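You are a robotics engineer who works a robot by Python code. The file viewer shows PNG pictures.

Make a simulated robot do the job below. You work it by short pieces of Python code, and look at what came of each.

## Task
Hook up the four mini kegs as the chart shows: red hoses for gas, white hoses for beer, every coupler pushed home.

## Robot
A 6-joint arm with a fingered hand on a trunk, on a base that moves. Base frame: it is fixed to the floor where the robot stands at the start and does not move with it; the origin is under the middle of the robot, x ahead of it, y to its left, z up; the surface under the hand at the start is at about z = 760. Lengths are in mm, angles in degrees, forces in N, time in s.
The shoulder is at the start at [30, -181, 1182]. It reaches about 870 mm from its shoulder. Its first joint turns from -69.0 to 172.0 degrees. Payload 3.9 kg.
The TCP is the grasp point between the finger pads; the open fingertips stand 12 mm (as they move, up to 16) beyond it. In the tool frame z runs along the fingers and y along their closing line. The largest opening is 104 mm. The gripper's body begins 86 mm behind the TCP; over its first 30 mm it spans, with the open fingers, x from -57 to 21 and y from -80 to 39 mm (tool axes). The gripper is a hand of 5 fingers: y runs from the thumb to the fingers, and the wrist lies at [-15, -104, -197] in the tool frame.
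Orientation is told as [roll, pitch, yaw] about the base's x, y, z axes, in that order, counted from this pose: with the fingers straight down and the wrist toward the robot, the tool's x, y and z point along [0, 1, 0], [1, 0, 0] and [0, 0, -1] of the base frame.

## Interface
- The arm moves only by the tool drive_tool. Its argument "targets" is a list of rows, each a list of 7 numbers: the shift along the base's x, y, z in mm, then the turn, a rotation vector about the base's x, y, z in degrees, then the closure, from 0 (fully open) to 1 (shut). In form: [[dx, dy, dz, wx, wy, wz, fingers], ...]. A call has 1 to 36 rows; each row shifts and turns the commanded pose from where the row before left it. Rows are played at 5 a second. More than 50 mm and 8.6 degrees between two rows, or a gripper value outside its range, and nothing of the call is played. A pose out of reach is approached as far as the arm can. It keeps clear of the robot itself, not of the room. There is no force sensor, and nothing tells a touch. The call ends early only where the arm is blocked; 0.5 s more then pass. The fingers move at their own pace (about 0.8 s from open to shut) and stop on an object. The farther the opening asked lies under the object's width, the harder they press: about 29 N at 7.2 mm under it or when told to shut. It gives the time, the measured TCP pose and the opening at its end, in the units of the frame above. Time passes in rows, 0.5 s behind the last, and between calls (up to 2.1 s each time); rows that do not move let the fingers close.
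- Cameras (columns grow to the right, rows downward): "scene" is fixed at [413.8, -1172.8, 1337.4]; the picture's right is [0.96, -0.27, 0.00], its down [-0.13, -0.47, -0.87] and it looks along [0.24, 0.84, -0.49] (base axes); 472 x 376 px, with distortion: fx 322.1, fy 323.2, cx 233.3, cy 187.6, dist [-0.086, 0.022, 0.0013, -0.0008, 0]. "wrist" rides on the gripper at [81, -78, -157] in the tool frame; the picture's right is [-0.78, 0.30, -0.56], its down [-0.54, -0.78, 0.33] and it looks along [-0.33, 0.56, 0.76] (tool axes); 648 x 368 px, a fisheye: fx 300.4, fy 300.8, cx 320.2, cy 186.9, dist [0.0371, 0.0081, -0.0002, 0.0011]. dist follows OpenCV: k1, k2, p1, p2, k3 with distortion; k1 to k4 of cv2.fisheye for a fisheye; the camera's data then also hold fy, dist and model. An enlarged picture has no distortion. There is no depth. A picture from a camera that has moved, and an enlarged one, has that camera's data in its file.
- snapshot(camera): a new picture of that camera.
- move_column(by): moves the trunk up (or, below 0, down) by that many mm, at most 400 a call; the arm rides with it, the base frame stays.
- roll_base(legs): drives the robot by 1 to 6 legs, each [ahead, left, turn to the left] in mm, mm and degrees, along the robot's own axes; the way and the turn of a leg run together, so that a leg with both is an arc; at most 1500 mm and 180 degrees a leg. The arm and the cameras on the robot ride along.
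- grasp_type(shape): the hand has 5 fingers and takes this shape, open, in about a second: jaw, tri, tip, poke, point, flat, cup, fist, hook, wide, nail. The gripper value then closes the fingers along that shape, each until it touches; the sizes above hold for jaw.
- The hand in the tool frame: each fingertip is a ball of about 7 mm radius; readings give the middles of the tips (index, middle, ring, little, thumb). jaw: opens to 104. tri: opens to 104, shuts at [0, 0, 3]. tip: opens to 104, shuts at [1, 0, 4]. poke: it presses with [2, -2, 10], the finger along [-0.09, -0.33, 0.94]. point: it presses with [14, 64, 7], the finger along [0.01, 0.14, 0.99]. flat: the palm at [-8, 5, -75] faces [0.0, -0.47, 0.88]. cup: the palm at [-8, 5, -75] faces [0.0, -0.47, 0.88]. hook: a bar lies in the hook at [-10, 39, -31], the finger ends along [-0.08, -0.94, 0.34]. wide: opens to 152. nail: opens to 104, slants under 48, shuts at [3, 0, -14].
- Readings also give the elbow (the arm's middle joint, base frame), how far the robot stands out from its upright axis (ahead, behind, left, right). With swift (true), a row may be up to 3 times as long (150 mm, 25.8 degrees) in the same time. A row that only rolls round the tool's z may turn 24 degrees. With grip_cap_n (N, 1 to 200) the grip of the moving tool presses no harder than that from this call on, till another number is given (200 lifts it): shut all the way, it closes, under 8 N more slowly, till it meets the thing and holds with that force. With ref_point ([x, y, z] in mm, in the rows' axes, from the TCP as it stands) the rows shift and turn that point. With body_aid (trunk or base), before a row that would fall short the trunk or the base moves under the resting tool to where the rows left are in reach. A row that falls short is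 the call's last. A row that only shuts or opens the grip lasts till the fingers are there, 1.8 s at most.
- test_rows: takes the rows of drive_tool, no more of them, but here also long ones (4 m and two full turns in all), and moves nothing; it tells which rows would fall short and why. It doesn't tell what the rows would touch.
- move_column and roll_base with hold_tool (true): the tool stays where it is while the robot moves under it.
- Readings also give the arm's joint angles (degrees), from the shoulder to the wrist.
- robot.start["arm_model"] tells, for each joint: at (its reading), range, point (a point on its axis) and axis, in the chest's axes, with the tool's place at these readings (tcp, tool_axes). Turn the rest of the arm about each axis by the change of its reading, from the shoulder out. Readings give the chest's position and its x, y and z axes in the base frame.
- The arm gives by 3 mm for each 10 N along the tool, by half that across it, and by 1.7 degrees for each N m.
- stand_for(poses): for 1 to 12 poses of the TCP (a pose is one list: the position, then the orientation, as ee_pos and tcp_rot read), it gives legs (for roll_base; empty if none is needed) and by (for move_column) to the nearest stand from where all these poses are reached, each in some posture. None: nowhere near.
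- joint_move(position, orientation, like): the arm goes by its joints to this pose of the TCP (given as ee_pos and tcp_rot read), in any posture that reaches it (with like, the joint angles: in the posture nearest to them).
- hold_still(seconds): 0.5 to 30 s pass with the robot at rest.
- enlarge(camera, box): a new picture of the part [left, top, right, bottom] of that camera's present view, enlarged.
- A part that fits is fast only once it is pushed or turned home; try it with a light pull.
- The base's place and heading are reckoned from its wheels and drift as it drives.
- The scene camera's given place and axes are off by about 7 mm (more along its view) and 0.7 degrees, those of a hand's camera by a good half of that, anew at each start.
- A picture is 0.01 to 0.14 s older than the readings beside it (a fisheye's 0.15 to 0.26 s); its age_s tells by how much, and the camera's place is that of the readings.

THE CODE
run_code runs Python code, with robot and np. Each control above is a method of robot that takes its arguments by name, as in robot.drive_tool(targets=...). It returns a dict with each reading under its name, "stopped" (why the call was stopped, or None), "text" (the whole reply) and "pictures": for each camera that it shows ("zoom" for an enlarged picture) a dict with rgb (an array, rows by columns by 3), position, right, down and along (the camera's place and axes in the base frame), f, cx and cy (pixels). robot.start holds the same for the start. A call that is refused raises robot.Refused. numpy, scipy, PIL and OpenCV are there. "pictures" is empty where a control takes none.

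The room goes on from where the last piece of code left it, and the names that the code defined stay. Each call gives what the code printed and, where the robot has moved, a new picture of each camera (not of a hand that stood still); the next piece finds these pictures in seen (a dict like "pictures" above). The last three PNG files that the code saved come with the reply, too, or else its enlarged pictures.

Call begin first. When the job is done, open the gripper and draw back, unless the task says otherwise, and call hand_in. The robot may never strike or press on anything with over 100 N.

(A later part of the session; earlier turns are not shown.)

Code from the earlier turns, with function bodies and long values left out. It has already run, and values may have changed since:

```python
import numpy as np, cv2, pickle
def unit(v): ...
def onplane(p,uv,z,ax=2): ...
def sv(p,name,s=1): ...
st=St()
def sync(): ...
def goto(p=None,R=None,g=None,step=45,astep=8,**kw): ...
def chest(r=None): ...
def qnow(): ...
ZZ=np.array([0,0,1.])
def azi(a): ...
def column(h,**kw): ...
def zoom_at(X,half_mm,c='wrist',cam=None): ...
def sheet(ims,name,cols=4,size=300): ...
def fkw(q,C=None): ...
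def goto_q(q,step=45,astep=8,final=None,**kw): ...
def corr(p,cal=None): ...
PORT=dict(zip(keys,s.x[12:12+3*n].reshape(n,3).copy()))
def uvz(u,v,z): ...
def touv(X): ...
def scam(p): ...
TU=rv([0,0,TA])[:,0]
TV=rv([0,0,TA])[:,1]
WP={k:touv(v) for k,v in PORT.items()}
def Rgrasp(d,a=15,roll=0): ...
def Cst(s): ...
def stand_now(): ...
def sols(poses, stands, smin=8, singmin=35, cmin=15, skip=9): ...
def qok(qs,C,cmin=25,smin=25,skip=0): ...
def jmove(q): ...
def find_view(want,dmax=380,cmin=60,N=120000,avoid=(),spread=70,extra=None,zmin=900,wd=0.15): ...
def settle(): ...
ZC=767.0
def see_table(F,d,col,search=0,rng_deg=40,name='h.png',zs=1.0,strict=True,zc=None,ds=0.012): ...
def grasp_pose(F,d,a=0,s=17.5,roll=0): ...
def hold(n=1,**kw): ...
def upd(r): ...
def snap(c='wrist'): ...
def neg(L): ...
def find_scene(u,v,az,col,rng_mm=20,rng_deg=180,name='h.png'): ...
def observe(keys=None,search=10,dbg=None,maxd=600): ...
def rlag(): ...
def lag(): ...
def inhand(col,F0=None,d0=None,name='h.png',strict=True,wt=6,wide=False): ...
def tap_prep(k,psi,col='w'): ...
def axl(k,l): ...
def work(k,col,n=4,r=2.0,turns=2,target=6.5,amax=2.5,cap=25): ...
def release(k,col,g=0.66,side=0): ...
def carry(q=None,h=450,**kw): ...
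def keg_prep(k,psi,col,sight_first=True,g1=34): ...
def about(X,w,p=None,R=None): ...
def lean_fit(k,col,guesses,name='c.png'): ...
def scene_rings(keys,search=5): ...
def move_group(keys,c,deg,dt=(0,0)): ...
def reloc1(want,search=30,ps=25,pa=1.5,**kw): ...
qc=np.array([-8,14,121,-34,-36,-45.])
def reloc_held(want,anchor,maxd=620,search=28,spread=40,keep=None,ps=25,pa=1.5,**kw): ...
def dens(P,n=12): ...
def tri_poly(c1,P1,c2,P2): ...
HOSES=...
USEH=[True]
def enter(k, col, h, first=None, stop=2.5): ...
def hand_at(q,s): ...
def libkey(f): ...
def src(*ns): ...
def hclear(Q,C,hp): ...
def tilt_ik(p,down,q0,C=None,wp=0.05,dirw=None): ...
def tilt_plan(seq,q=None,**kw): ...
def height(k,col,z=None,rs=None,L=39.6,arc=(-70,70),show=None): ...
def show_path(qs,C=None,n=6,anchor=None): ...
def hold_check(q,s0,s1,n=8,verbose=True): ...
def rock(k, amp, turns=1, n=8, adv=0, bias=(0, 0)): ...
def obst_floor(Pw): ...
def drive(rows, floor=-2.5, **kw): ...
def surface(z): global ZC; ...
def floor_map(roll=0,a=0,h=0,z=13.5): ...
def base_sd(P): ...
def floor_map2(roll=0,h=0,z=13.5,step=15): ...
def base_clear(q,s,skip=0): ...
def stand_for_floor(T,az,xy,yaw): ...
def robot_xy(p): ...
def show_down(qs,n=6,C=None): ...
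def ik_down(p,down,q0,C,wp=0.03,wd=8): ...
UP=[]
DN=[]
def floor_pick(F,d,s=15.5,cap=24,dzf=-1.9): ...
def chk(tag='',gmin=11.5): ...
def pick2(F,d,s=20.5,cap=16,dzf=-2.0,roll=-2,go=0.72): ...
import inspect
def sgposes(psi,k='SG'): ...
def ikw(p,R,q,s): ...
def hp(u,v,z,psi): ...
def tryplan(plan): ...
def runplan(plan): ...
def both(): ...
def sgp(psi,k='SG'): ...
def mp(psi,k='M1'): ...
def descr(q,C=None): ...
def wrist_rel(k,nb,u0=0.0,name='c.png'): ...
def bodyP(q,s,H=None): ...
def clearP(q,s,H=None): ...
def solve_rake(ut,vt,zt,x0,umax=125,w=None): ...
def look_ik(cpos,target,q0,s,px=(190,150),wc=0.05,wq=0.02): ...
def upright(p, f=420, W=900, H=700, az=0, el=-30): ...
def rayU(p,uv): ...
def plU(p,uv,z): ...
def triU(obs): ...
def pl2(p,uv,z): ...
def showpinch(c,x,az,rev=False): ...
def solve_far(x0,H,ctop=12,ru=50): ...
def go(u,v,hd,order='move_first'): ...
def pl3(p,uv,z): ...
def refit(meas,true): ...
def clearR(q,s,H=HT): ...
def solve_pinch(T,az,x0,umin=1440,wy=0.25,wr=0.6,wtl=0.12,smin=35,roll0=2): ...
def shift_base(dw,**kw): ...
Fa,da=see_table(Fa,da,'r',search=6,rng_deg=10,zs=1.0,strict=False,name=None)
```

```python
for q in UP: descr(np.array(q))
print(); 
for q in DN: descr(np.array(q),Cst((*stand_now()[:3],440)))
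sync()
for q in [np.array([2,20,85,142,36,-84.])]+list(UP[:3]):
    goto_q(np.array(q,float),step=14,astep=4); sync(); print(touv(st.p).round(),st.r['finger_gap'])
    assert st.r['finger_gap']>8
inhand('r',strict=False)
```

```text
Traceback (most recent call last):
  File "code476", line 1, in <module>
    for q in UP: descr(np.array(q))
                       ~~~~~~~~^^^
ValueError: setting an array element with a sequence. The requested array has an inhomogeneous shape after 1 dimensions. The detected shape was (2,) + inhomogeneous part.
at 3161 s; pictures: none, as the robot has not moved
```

```python
print(UP); print(DN)
```

```text
[(0, array([ -2.84,  23.84, 105.37, 146.14,  52.11, -46.2 ])), (0, array([ -6.45,  21.08, 119.6 , 117.87,  50.18, -10.57])), (0, array([ -5.45,  17.35, 124.39,  92.22,  46.43,  15.56])), (440, array([-12.41,  11.65, 106.65,  95.65,  40.78,   7.04])), (440, array([ 22.18,   7.98, 125.84, 106.94,  78.81, -51.69])), (440, array([ 73.5 ,   8.81, 112.3 , 112.41,  87.15, -89.17]))]
[array([ 37.48,   7.72, 126.24,  96.45,  87.64, -68.06]), array([ 11.06,   8.21, 121.97,  97.5 ,  84.33, -37.16]), array([  6.94,  12.64, 111.96, 121.5 ,  97.02, -42.38]), array([ 11.12,  19.07,  92.55, 146.79,  97.58, -64.01])]
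at 3161 s; pictures: none, as the robot has not moved
```

```python
for h,q in UP: descr(q,Cst((*stand_now()[:3],h)))
for q in DN: descr(q,Cst((*stand_now()[:3],440)))
sync()
for q in [np.array([2,20,85,142,36,-84.])]+[u[1] for u in UP[:3]]:
    goto_q(np.array(q,float),step=14,astep=4); sync(); print(touv(st.p).round(),st.r['finger_gap'])
    assert st.r['finger_gap']>8
inhand('r',strict=False)
```

```text
[ -3.  24. 105. 146.  52. -46.] [2073.  630.  245.] down [-0.58 -0.02  0.81] pin [ 0.56 -0.59  0.58] fing [ 0.38 -0.44 -0.81] wr [2068.  796.  394.] cam [2117.  704.  418.] 244 143 127
[ -6.  21. 120. 118.  50. -11.] [2114.  586.  390.] down [-0.95  0.    0.31] pin [ 0.18 -0.25  0.95] fing [ 0.57 -0.76 -0.31] wr [2082.  802.  437.] cam [2101.  732.  516.] 350 114 103
[ -5.  17. 124.  92.  46.  16.] [2138.  572.  501.] down [-0.99  0.01 -0.14] pin [-0.09  0.1   0.99] fing [ 0.65 -0.75  0.14] wr [2091.  786.  460.] cam [2088.  749.  560.] 402 87 82
[-12.  12. 107.  96.  41.   7.] [2138.  573.  986.] down [-0.99  0.   -0.15] pin [-0.09  0.11  0.99] fing [ 0.62 -0.77  0.15] wr [2097.  789.  943.] cam [2093.  752. 1043.] 678 87 59
[ 22.   8. 126. 107.  79. -52.] [2120.  527. 1297.] down [-0.99 -0.01 -0.16] pin [-0.    0.16  0.99] fing [ 0.07 -0.98  0.16] wr [2211.  725. 1250.] cam [2187.  700. 1351.] 818 112 77
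[ 74.   9. 112. 112.  87. -89.] [2097.  532. 1627.] down [-0.99 -0.   -0.16] pin [0.   0.16 0.99] fing [ 0.   -0.99  0.16] wr [2200.  725. 1580.] cam [2175.  701. 1681.] 935 140 177
[ 37.   8. 126.  96.  88. -68.] [2069.  544. 1400.] down [-0.99  0.   -0.15] pin [0.03 0.14 0.99] fing [-0.19 -0.97  0.15] wr [2208.  713. 1357.] cam [2178.  693. 1458.] 879 110 117
[ 11.   8. 122.  97.  84. -37.] [2069.  545. 1200.] down [-0.99  0.   -0.14] pin [0.01 0.14 0.99] fing [-0.1  -0.98  0.14] wr [2192.  726. 1158.] cam [2163.  703. 1258.] 774 120 50
[  7.  13. 112. 122.  97. -42.] [2069.  545. 1020.] down [-0.92 -0.01  0.4 ] pin [-0.02 -0.4   0.92] fing [-0.07 -0.91 -0.4 ] wr [2187.  724. 1084.] cam [2156.  651. 1157.] 741 137 68
[ 11.  19.  93. 147.  98. -64.] [2071.  545.  879.] down [-0.47 -0.13  0.87] pin [ 0.24 -0.85  0.47] fing [-0.01 -0.49 -0.87] wr [2170.  676. 1030.] cam [2168.  570. 1044.] 733 156 119
[2042.  666.  138.] 12.8
[2078.  629.  246.] 12.4
[2118.  584.  390.] 12.4
[2141.  569.  500.] 11.3
inhand F [15.71  0.69  6.  ] tip [29.2   0.39  6.14] tilt 0.6 yaw -1.3 (89, 75, 0.043) gap 11.3
at 3173 s; pictures: scene, wrist, h.png
```

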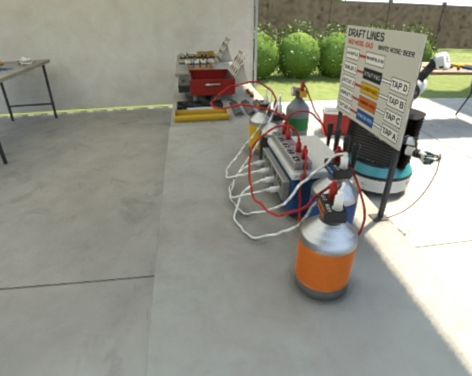

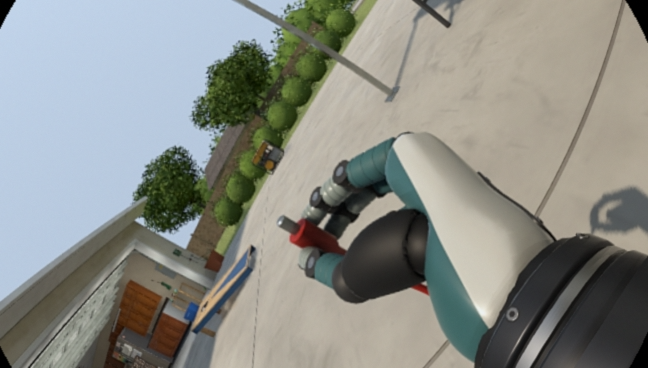

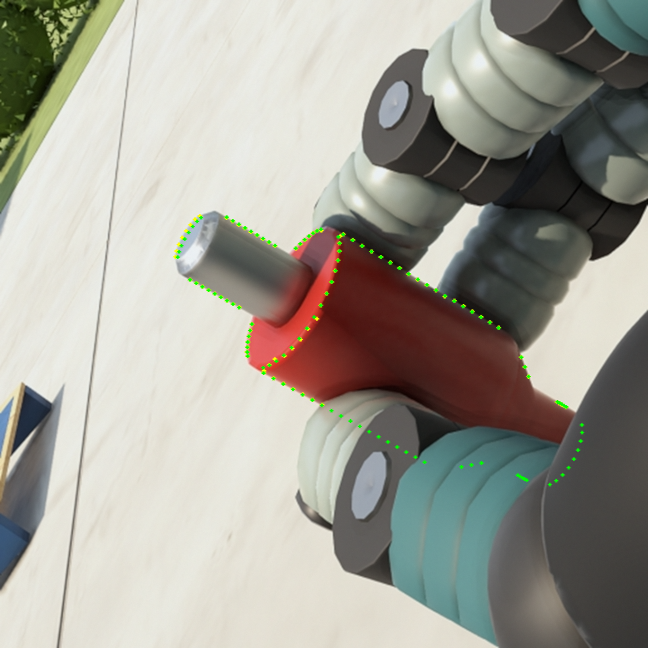

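```python
column(220); print(st.r['finger_gap'],touv(st.p).round()); column(440); print(st.r['finger_gap'],touv(st.p).round(),qnow().round()); hold(3)
inhand('r',strict=False,name=None)
hd=stand_now()[2]; go(2350,0,hd); print(st.r['finger_gap']); inhand('r',strict=False)
```

```text
11.9 [2141.  570.  720.]
11.6 [2140.  569.  940.] [-10.   9.  97.  84.  38.  20.]
inhand F [15.59  1.01  6.08] tip [29.08  1.22  6.39] tilt 1.3 yaw 0.9 (88, 76, 0.056) gap 11.6
stand [2355.  -28.  -51.  439.]
11.6
inhand F [15.89  1.13  6.2 ] tip [29.38  1.27  6.83] tilt 2.7 yaw 0.6 (88, 79, 0.056) gap 11.6
at 3214 s; pictures: scene, wrist, h.png
```

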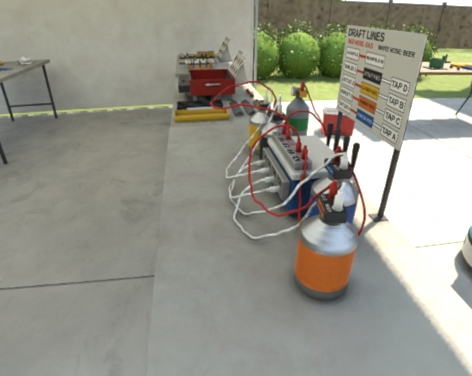

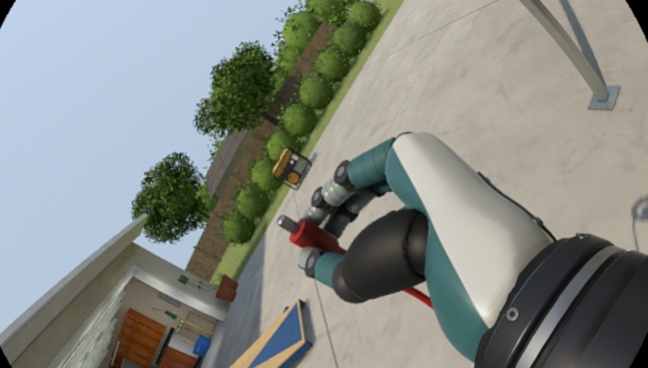

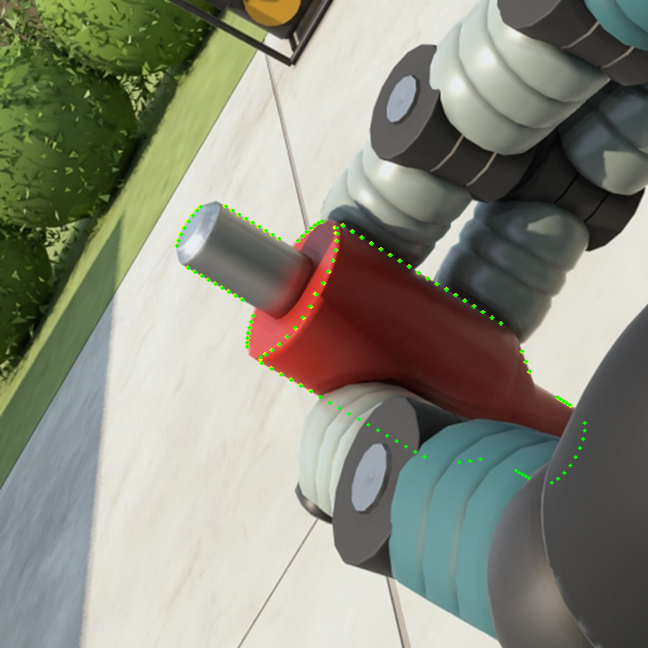

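```python
c=corr(seen['wrist']) if 'f' in seen['wrist'] else None
c=corr(snap()); PO=touv(onplane(c,(603,97),0)); print('post',PO)
go(2350,-1850,hd); print(st.r['finger_gap'])
go(-400,-1850,hd); print(st.r['finger_gap']); inhand('r',strict=False)
```

```text
post [ 1506.9  -1164.96     0.  ]
stand [ 2341. -1852.   -51.   439.]
11.2
stand [ -420. -1812.   -52.   439.]
11.6
inhand F [15.97  1.67  7.48] tip [29.35  2.44  9.16] tilt 7.1 yaw 3.3 (85, 73, 0.049) gap 11.6
at 3278 s; pictures: scene, wrist, h.png
```

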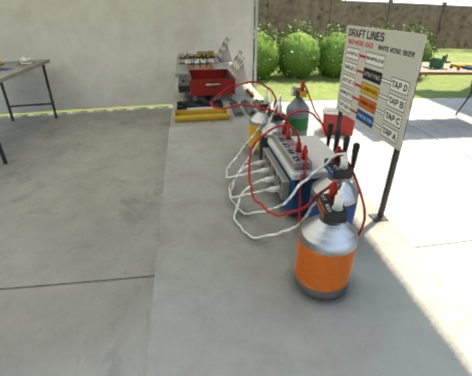

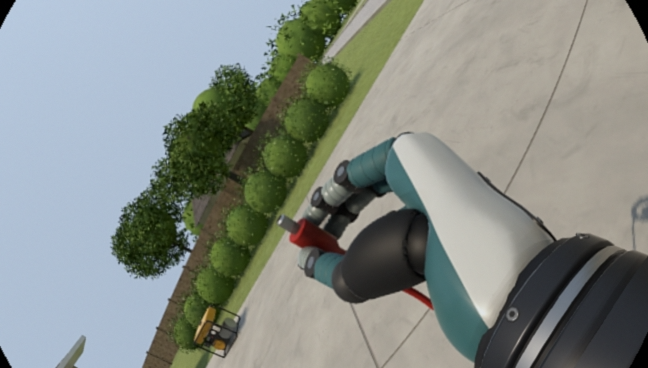

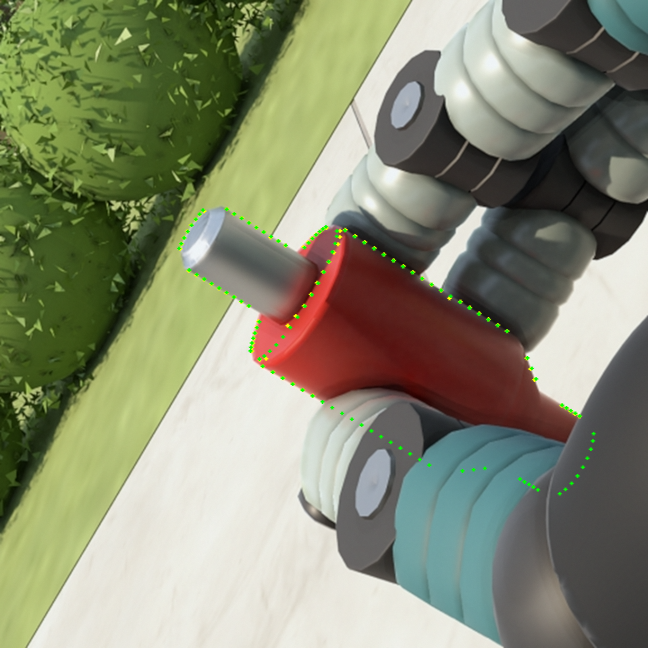

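```python
go(-420,-1812,92); print(st.r['finger_gap']); hold(2)
c=corr(snap()); PC=c; U2=upright(c,f=450,W=1100,H=800,az=25,el=-20); sv(U2,'a.png')
```

```text
stand [ -420. -1812.    88.   439.]
11.6
at 3286 s; pictures: scene, wrist, a.png
```

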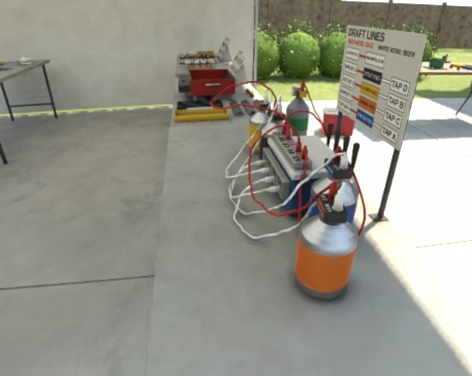

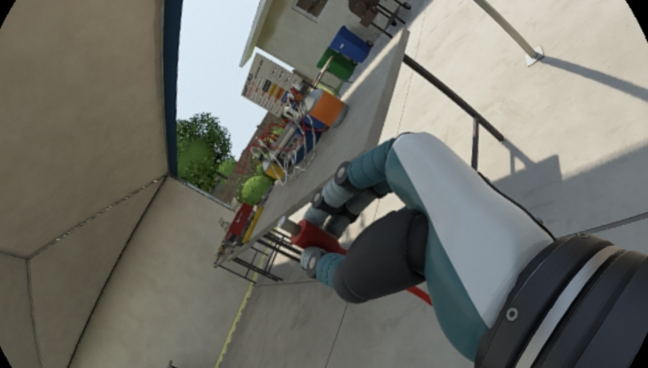

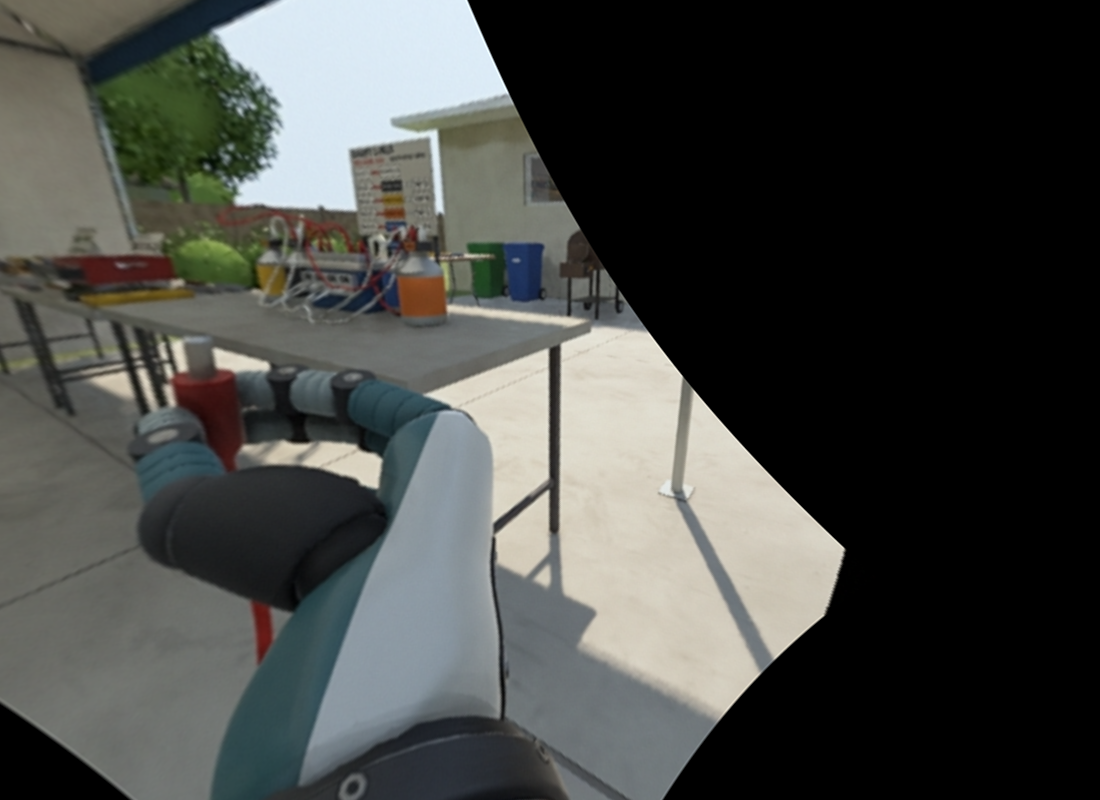

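```python
meas=[pl3(U2,(555,532),0),pl3(U2,(677,490),0),pl3(U2,(591,322),758),pl3(U2,(408,382),758),pl3(U2,(423,322),758)]; print(np.round(meas))
print({k:np.round(WP[k]) for k in ('AG','AB')})
print('front edge',[pl3(U2,uv,758).round() for uv in [(300,352),(200,328)]])
```

```text
[[ 1110.  -962.     0.]
 [ 1588. -1309.     0.]
 [ 1161. -1056.   758.]
 [  456.  -966.   758.]
 [  944.  -592.   758.]]
{'AG': array([ 843., -568.,  987.]), 'AB': array([ 836., -610.,  987.])}
front edge [array([ 527., -591.,  758.]), array([600., -80., 758.])]
at 3286 s; pictures: none, as the robot has not moved
```

```python
W_=[uvz(*pl3(U2,uv,758)) for uv in [(300,352),(200,328)]]
refit(meas[:4],[(1062,-885),(1510,-1165),(1160,-965),(428,-965)]); T3=np.array([TU,TV,ZZ]).T
print(np.round(stand_now()),[touv(w).round() for w in W_])
sync()
for h,q in UP[3:]:
    goto_q(np.array(q,float),step=18,astep=4); sync(); print(touv(st.p).round(),st.r['finger_gap'])
go(-120,-900,80,'turn_first'); hold(2); print(touv(st.p).round(),st.r['finger_gap']); inhand('r',strict=False)
```

```text
dyaw -6.03 shift [ 39. -78.] res [[-2.3, 4.1], [61.1, -10.9], [-40.3, -4.5], [-18.5, 11.2]]
[ -373. -1887.    94.   439.] [array([ 440., -574.,  758.]), array([460., -58., 758.])]
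[  -55. -1394.   986.] 11.5
[  -14. -1368.  1298.] 11.5
[    2. -1381.  1626.] 10.5
stand [-118. -897.   80.  439.]
[ 367. -500. 1626.] 11.3
inhand F [15.45  0.34  6.21] tip [28.93  0.4   6.76] tilt 2.3 yaw 0.3 (88, 72, 0.042) gap 11.3
at 3309 s; pictures: scene, wrist, h.png
```

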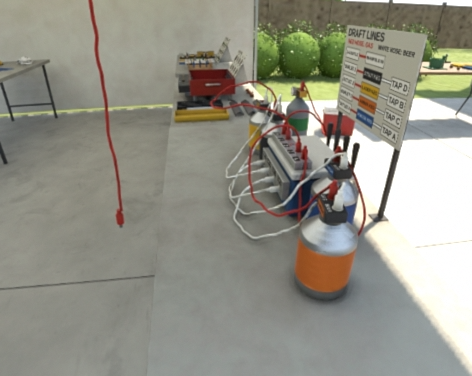

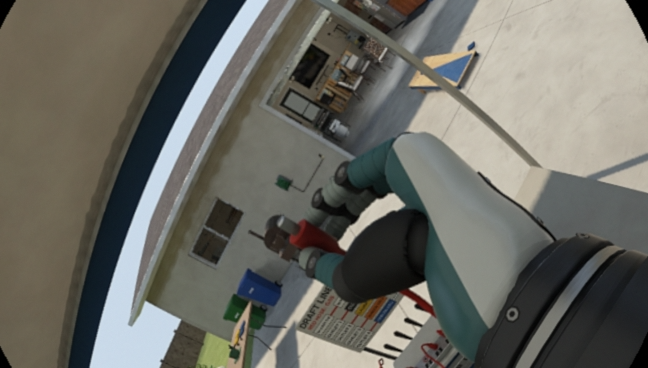

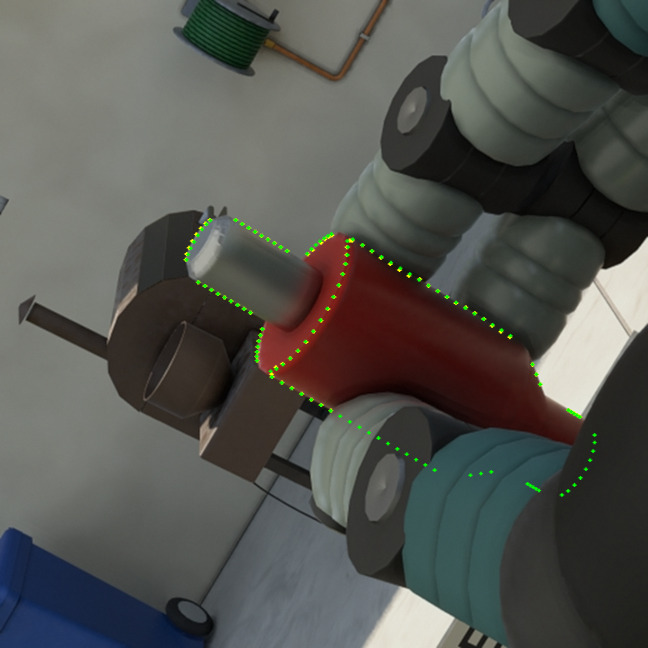

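```python
sc=scam(snap('scene')); c=corr(snap())
for z in (835,850,865): print(z,touv(onplane(sc,(120,217),z)).round())
print('corner',touv(onplane(c,(533,167),758)).round(),'end edge',touv(onplane(c,(640,192),758)).round(),'rear edge',touv(onplane(c,(517,192),758)).round())
U2=upright(c,f=600,W=1100,H=900,az=10,el=-45); sv(U2,'a.png')
```

```text
835 [ 336. -348.  835.]
850 [ 343. -370.  850.]
865 [ 349. -393.  865.]
corner [1109. -958.  758.] end edge [ 626. -951.  758.] rear edge [1127. -834.  758.]
at 3312 s; pictures: a.png
```

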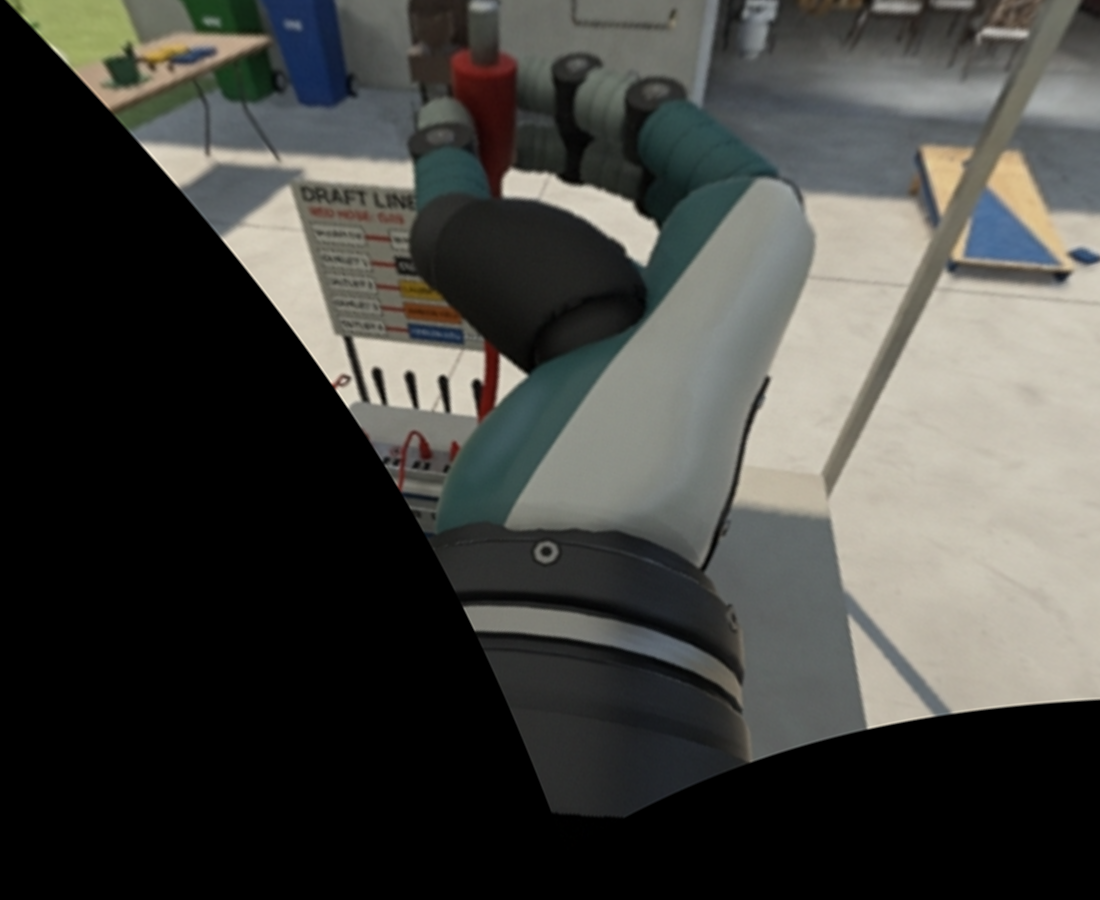

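```python
meas=[pl3(U2,(823,475),758),pl3(U2,(866,728),758),pl3(U2,(425,458),950),pl3(U2,(750,466),758)]; print(np.round(meas))
z=corr(zoom_at(PORT['M2'],120,cam=c)); sv(z,'a.png'); dbg=[]; o=observe(['M2'],search=45,dbg=dbg); print([(f['k'],touv(f['Y'])) for f in o])
```

```text
[[1124. -964.  758.]
 [ 603. -954.  758.]
 [ 853. -214.  950.]
 [1125. -815.  758.]]
[]
at 3315 s; pictures: a.png
```

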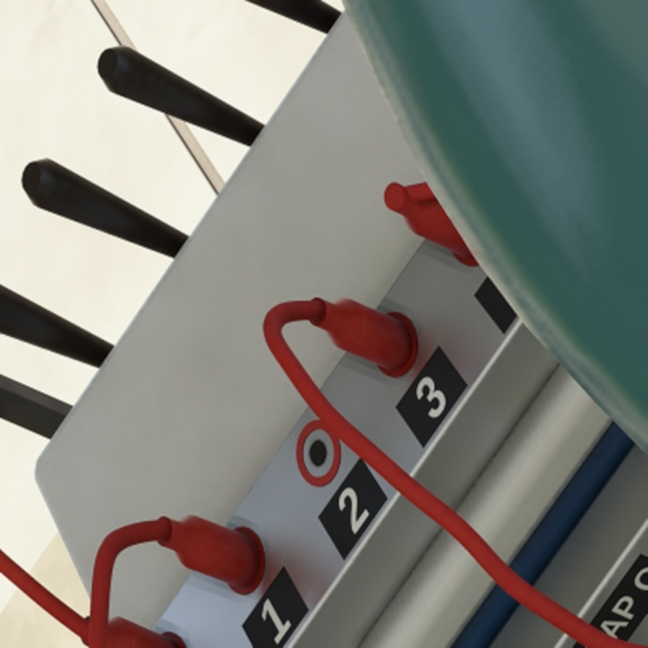

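```python
m2=touv(onplane(z,(318,452),946.3)); print(m2)
refit([m2,meas[0],meas[1]],[WP['M2'][:2],(1160,-965),(638,-965)]); T3=np.array([TU,TV,ZZ]).T
print(np.round(stand_now()),touv(st.p).round())
go(45,-790,80); hold(6); print(touv(st.p).round(),st.r['finger_gap'])
```

```text
[ 862.08 -158.54  946.3 ]
dyaw -1.16 shift [-30.   8.] res [[0.0, 3.2], [-0.1, -1.4], [0.0, -1.8]]
[ -83. -925.   81.  439.] [ 394. -518. 1627.]
stand [  44. -790.   80.  439.]
[ 529. -393. 1625.] 10.9
at 3322 s; pictures: scene, wrist
```

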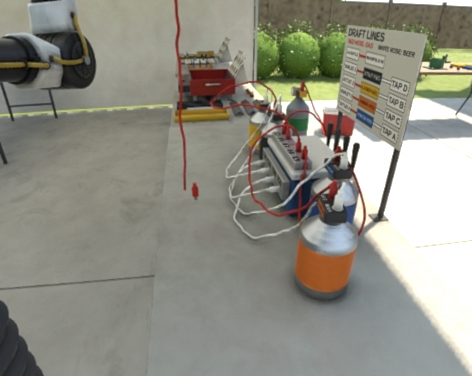

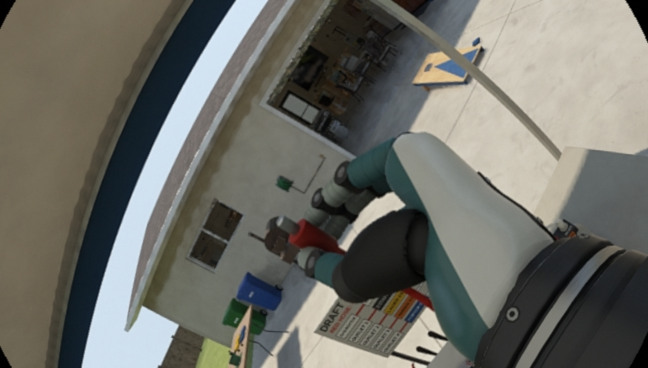

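```python
upd(robot.hold_still(seconds=8)); ims=[]
for i in range(4):
    upd(robot.hold_still(seconds=0.5)); ims.append(robot.enlarge(camera='scene',box=[140,140,240,220])['pictures']['zoom']['rgb'])
sv(np.vstack([np.hstack(ims[:2]),np.hstack(ims[2:])]),'a.png'); print(st.r['finger_gap'])
```

```text
11.1
at 3337 s; pictures: scene, wrist, a.png
```

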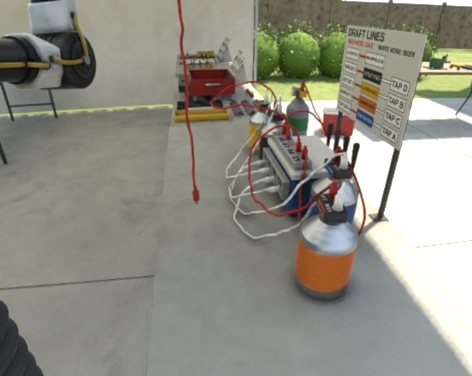

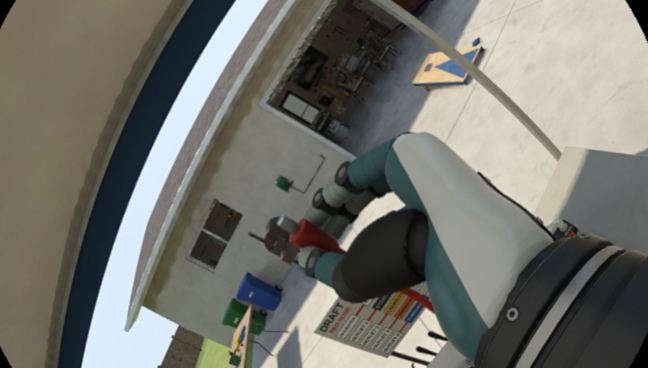

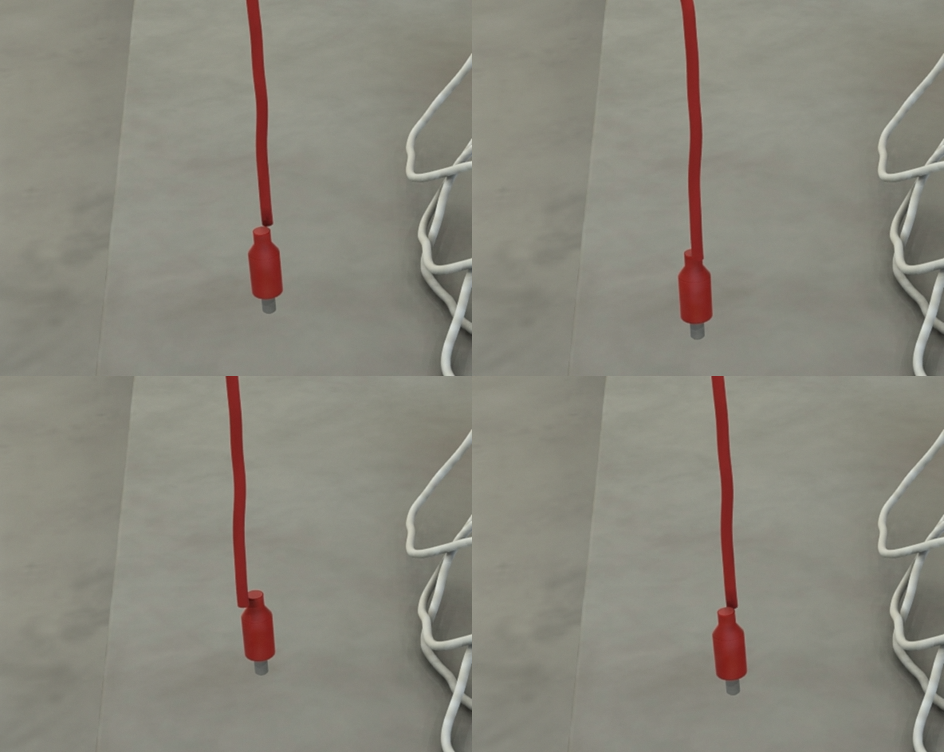

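```python
surface(758)
QL=np.array([UP[5][1]]+list(DN)); ZL=np.array([1627,1400,1200,1020,879.])
def qz(z): return np.array([np.interp(-z,-ZL,QL[:,i]) for i in range(6)])
sync(); goto_q(qz(1535),step=14,astep=4); sync(); print(touv(st.p).round(),st.r['finger_gap']); hold(3)
for v,z in [(-690,1470),(-590,1380),(-490,1285),(-390,1190)]:
    go(45,v,80); goto_q(qz(z),step=16,astep=4); sync(); print(touv(st.p).round(),st.r['finger_gap'])
    assert st.r['finger_gap']>7
```

```text
[ 541. -390. 1528.] 11.5
stand [  46. -696.   80.  439.]
[ 543. -301. 1461.] 10.3
stand [  50. -593.   80.  439.]
[ 542. -216. 1381.] 10.4
stand [  43. -485.   80.  439.]
[ 539. -105. 1284.] 11.4
stand [  41. -392.   80.  439.]
[ 541.  -19. 1188.] 10.9
at 3357 s; pictures: scene, wrist
```

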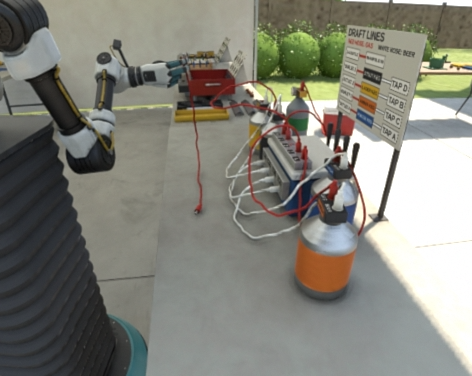

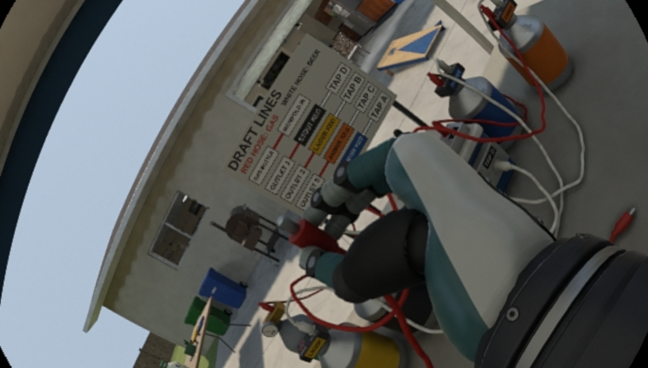

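```python
sc=scam(snap('scene')); print('free end',touv(onplane(sc,(197,212),ZC)).round())
settle(); dbg=[]; o=observe(['LG','M2'],search=45,dbg=dbg); print([(f['k'],touv(f['Y']).round()) for f in o],WP['LG'])
c=corr(snap()); z=corr(zoom_at(PORT['LG'],90,cam=c)); sv(z,'a.png'); print('free end by wrist',touv(onplane(c,(627,220),ZC)).round())
```

```text
free end [ 552. -251.  767.]
[] [874.86 247.68 986.49]
free end by wrist [ 553. -241.  767.]
at 3358 s; pictures: scene, wrist, a.png
```

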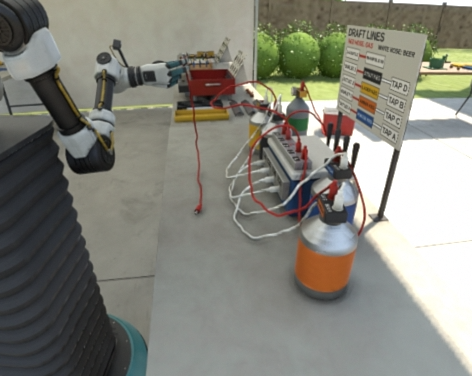

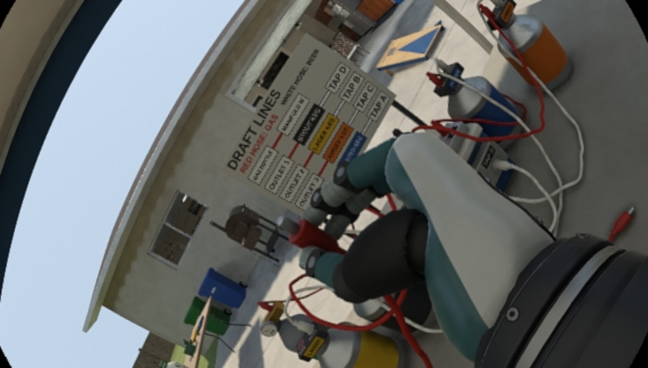

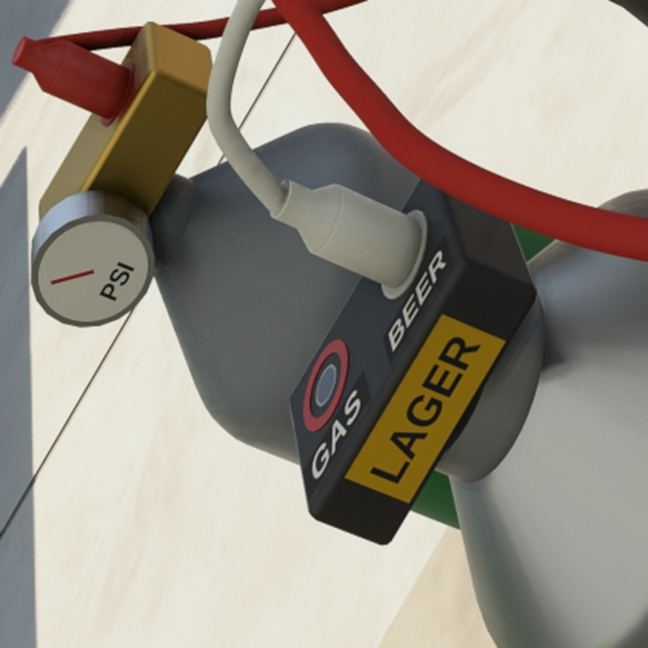

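```python
for v,z in [(-250,1110),(-130,1020),(-30,930),(40,880)]:
    go(55,v,80); goto_q(qz(z),step=16,astep=4); sync(); print(touv(st.p).round(),st.r['finger_gap'])
    if st.r['finger_gap']<5: break
q=qnow(); descr(q); t_=touv(st.p)
q1=ik_down(uvz(580,t_[1]+45,795),unit((-.15,0,.98)),q,chest()); descr(q1); print(np.round(qok([q,q1],chest(),skip=9)))
```

```text
stand [  61. -251.   80.  439.]
[ 556.  129. 1109.] 11.4
stand [  50. -126.   80.  439.]
[ 547.  243. 1019.] 11.4
stand [ 56. -27.  80. 439.]
[552. 347. 926.] 11.4
stand [ 58.  37.  80. 439.]
[550. 405. 878.] 11.4
[ 11.  19.  93. 147.  98. -64.] [547. 406. 881.] down [-0.48 -0.13  0.87] pin [0.48 0.73 0.48] fing [ 0.38  0.31 -0.87] wr [ 382.  397. 1032.] cam [ 464.  464. 1046.] 129 156 119
[ 35.  16.  44. 147.  83. -69.] [571. 455. 794.] down [-0.18 -0.14  0.97] pin [0.51 0.84 0.18] fing [ 0.21  0.08 -0.97] wr [435. 481. 969.] cam [514. 552. 951.] 44 63 175
[ 58.  63. 119.]
at 3373 s; pictures: scene, wrist
```

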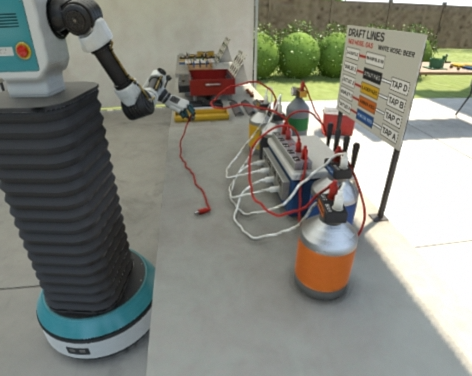

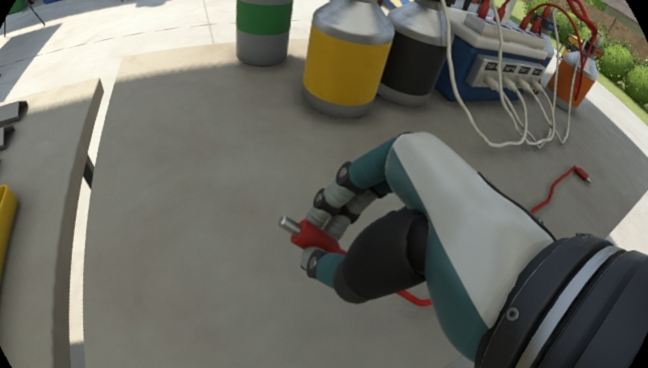

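```python
s=stand_now()
for s1 in [(70,90,80,440),(70,120,80,440),(70,120,80,400)]:
  for az in (65,80):
    for p in [(585,500,777)]:
        q1,e=ikw(uvz(*p),Rgrasp(azi(az),5,0),np.array([35,16,44,147,83,-69.]),s1); print(s1,az,q1.round(),round(e,1),np.round(qok([q,q1],Cst(s1),skip=9)),touv(fkw(q,Cst(s1))[0]).round())
```

```text
(70, 90, 80, 440) 65 [ 32.  20.  46. 160.  79. -80.] 0.0 [ 44.  72. 119.] [559. 460. 879.]
(70, 90, 80, 440) 80 [ 25.  23.  57. 164.  74. -93.] 0.0 [ 44.  96. 119.] [559. 460. 879.]
(70, 120, 80, 440) 65 [ 24.  23.  57. 163.  83. -81.] 0.0 [ 44.  97. 119.] [559. 490. 879.]
(70, 120, 80, 440) 80 [ 18.  25.  65. 167.  76. -93.] 0.0 [ 44. 114. 119.] [559. 490. 879.]
(70, 120, 80, 400) 65 [ 23.  25.  68. 166.  91. -83.] 0.0 [ 44. 119. 119.] [559. 488. 835.]
(70, 120, 80, 400) 80 [ 17.  28.  74. 170.  84. -94.] 0.0 [ 44. 131. 119.] [559. 488. 835.]
at 3373 s; pictures: none, as the robot has not moved
```

```python
go(70,90,80); s=stand_now()
q1,e=ikw(uvz(590,505,779),Rgrasp(azi(62),6,0),np.array([35,16,44,147,83,-69.]),s); print(q1.round(),e)
qm=(qnow()+q1)/2; descr(qm)
sync(); goto_q(q1,step=10,astep=3); settle(); print(touv(st.p),st.r['finger_gap'])
goto(st.cp-4*ZZ,step=2); goto(g=0.6); hold(2); sync(); goto_q(DN[3],step=15,astep=4); settle()
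```

```text
stand [ 70.  91.  80. 439.]
[ 34.  20.  43. 159.  79. -77.] 0.007563890559690259
[ 22.  20.  68. 153.  88. -71.] [585. 491. 824.] down [-0.29 -0.1   0.95] pin [0.48 0.83 0.29] fing [ 0.23  0.19 -0.95] wr [443. 495. 997.] cam [521. 569. 989.] 75 115 158
[593.19 502.23 778.7 ] 12.6
at 3386 s; pictures: scene, wrist
```

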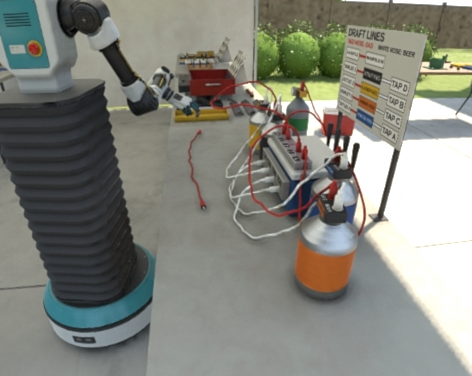

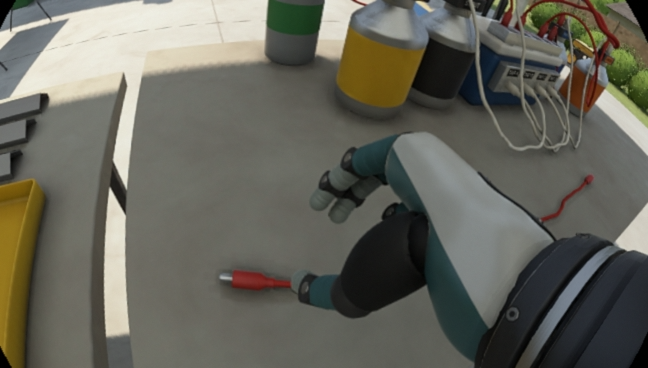

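```python
sync(); goto_q(DN[2],step=25,astep=6); sync(); goto_q(DN[1],step=25,astep=6)
go(-110,100,70); print(touv(st.p).round()); jmove(qc); print(qnow().round(),touv(st.p).round())
sc=scam(snap('scene')); X=touv(onplane(sc,(203,206),ZC)); print(X)
Fr,dr=find_scene(X[0],X[1],-70,'r',rng_mm=16,rng_deg=50)
```

```text
stand [-108.  104.   70.  439.]
[ 442.  375. 1198.]
[ -8.  13. 122. -33. -36. -47.] [ 405.  410. 1120.]
[ 573.54 -217.84  767.  ]
scene F [ 574.6  -225.04  766.93] az -84 (102, 72, 0.091)
at 3397 s; pictures: scene, wrist, h.png
```

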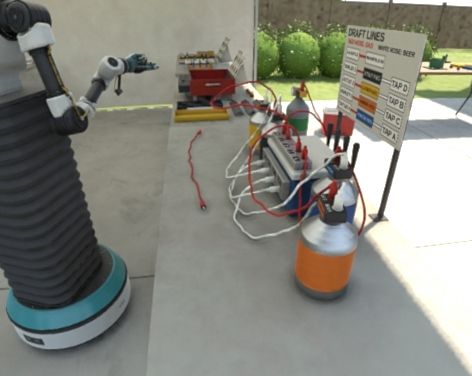

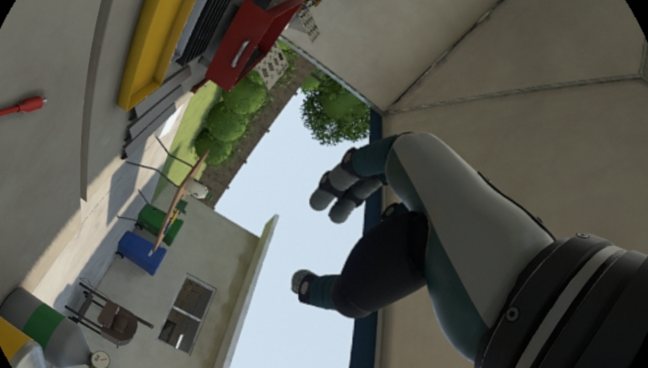

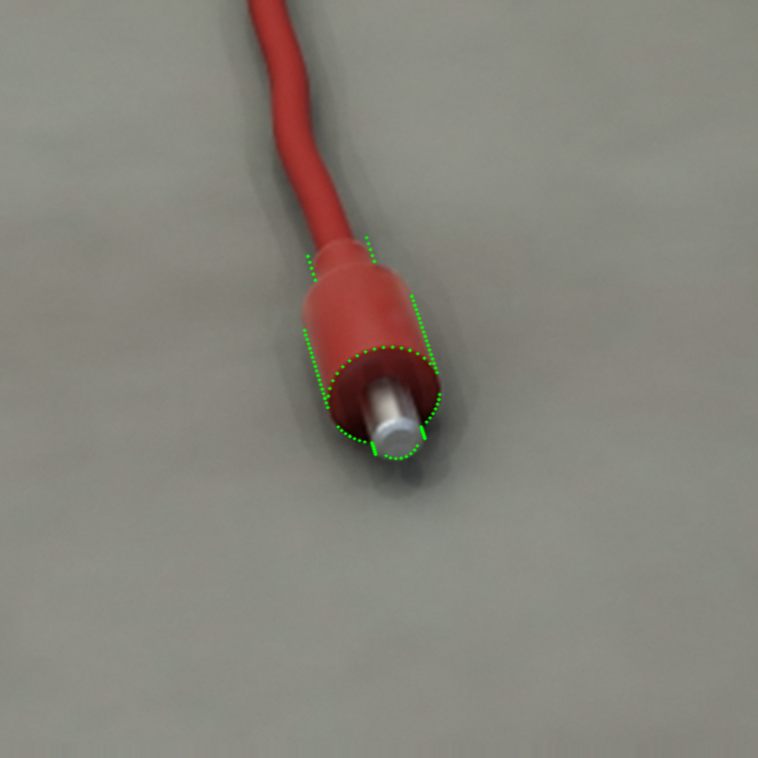

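```python
print({k:np.round(v).tolist() for k,v in HOSES.items()} if len(HOSES['w1'])<15 else {k:np.shape(v) for k,v in HOSES.items()}); print(HOSES['w1'][:3])
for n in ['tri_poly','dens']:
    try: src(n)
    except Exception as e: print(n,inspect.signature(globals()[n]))
g,Rg=grasp_pose(Fr,dr,s=20.5)
for stn in [(115,v,hd) for v in (-600,-550,-500,-450) for hd in (72,76,80,84)]:
    Sp=neg(sols([(g+[0,0,85],Rg),(g,Rg)],[(*stn,h) for h in (360,440)],cmin=-50,smin=2,singmin=25))
    row=[]
    for psi in (-6,-14):
        USEH[0]=False; Sm=neg(sols(mp(psi,'M2'),[(*stn,h) for h in (160,200,240,280,320,380,440)])); USEH[0]=True
        row.append((psi,round(Sm[0][0]),Sm[0][1][3],round(Sm[0][3])) if Sm else None)
    print(stn,(round(Sp[0][0]),Sp[0][1][3],round(Sp[0][3])) if Sp else None,row)
```

```text
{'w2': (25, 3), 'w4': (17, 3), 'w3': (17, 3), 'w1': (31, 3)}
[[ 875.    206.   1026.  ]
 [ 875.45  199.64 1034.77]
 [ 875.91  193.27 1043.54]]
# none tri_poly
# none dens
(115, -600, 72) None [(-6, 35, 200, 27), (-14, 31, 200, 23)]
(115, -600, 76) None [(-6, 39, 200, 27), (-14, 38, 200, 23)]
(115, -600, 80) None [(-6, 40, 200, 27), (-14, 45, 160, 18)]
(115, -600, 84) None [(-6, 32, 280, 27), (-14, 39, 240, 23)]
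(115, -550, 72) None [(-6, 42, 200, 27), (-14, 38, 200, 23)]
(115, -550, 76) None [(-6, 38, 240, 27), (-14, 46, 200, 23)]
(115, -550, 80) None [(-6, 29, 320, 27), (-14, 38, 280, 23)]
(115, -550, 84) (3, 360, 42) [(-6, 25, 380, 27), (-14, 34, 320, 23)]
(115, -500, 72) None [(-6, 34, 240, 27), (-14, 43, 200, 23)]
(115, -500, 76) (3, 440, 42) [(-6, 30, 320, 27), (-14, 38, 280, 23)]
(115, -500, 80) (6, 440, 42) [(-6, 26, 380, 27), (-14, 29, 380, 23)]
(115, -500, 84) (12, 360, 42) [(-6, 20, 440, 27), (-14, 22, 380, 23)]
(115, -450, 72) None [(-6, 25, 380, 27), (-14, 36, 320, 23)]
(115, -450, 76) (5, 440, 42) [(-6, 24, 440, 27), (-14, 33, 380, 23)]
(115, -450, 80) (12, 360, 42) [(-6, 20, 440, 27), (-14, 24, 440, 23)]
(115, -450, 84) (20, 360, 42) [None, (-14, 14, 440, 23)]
at 3397 s; pictures: none, as the robot has not moved
```

```python
S=neg(sols([(g+[0,0,85],Rg),(g,Rg)],[(u,v,hd,h) for u in (70,115) for v in range(-650,-299,50) for hd in (76,80,84,88,92,96,100) for h in (280,360,440)],cmin=-50,smin=2,singmin=25))
for s in S[:12]: print(round(s[0],1),s[1],s[2][0].round(),s[2][-1].round(),round(s[3]))
for stn in [(115,-550,80),(115,-550,76),(115,-500,80)]:
  for (u,v,az) in [(545,-380,-101),(545,-340,-101),(545,-400,-95)]:
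    g2,R2=grasp_pose(uvz(u,v,ZC),azi(az),s=20.5); Sp=neg(sols([(g2+[0,0,85],R2),(g2,R2)],[(*stn,h) for h in (360,440)],cmin=-50,smin=2,singmin=25)); print(stn,u,v,az,(round(Sp[0][0]),Sp[0][1][3]) if Sp else None)
```

```text
27.0 (115, -500, 96, 440) [ -16.   66.   83.  106.  -79. -107.] [  -2.   49.   65.   87.  -87. -117.] 42
25.0 (115, -350, 80, 440) [ -22.   66.   98.  100.  -80. -108.] [ -10.   46.   82.   81.  -90. -117.] 42
24.9 (70, -450, 92, 440) [ -16.   67.   79.  106.  -82. -114.] [  -0.   49.   59.   86.  -90. -125.] 42
24.6 (115, -450, 92, 440) [ -23.   70.   90.  108.  -74. -108.] [  -8.   50.   73.   88.  -85. -116.] 42
24.5 (115, -400, 84, 440) [ -17.   63.   94.   99.  -83. -106.] [  -6.   45.   77.   81.  -90. -116.] 42
24.0 (115, -450, 88, 440) [ -11.   60.   89.   97.  -86. -105.] [  -1.   44.   71.   80.  -91. -116.] 42
23.9 (70, -400, 88, 440) [ -23.   70.   84.  109.  -79. -116.] [  -6.   50.   66.   87.  -89. -124.] 42
23.6 (115, -300, 76, 440) [ -27.   69.  101.  102.  -77. -111.] [ -14.   47.   85.   81.  -90. -119.] 42
23.3 (115, -500, 92, 440) [  -5.   58.   82.   95.  -89. -105.] [   6.   43.   62.   79.  -92. -118.] 42
22.8 (115, -550, 100, 440) [  -9.   63.   75.  103.  -83. -107.] [   6.   47.   53.   84.  -89. -120.] 42
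21.2 (115, -550, 96, 360) [  -9.   74.   86.  112.  -83. -100.] [   1.   56.   74.   93.  -91. -107.] 42
21.2 (70, -350, 84, 440) [ -28.   74.   89.  112.  -75. -118.] [ -11.   51.   72.   88.  -88. -125.] 42
(115, -550, 80) 545 -380 -101 (29, 440)
(115, -550, 80) 545 -340 -101 (29, 440)
(115, -550, 80) 545 -400 -95 (27, 440)
(115, -550, 76) 545 -380 -101 (28, 440)
(115, -550, 76) 545 -340 -101 (24, 360)
(115, -550, 76) 545 -400 -95 (25, 440)
(115, -500, 80) 545 -380 -101 None
(115, -500, 80) 545 -340 -101 (27, 440)
(115, -500, 80) 545 -400 -95 None
at 3397 s; pictures: none, as the robot has not moved
```

```python
go(60,-500,94,'turn_first'); 
q=find_view(['M2'],dmax=420,spread=70,zmin=1130); descr(q); sync(); goto_q(q,step=30,astep=6); settle()
dbg=[]; o=observe(['M2','LG'],search=40,dbg=dbg); print([(f['k'],touv(f['Y']).round()) for f in o])
if dbg: sheet(dbg,'a.png',cols=4,size=300)
PV=[corr(snap())]
```

```text
stand [  51. -510.   93.  439.]
[ 15.  48.  80. -26. -61. -51.] [ 748.  -37. 1179.] down [ 0.81  0.56 -0.18] pin [ 0.11 -0.58 -0.81] fing [ 0.98 -0.06  0.18] wr [ 537. -101. 1214.] cam [ 591. -138. 1129.] 154 102 276
[('M2', array([ 880., -176.,  946.]))]
at 3406 s; pictures: scene, wrist, a.png
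```

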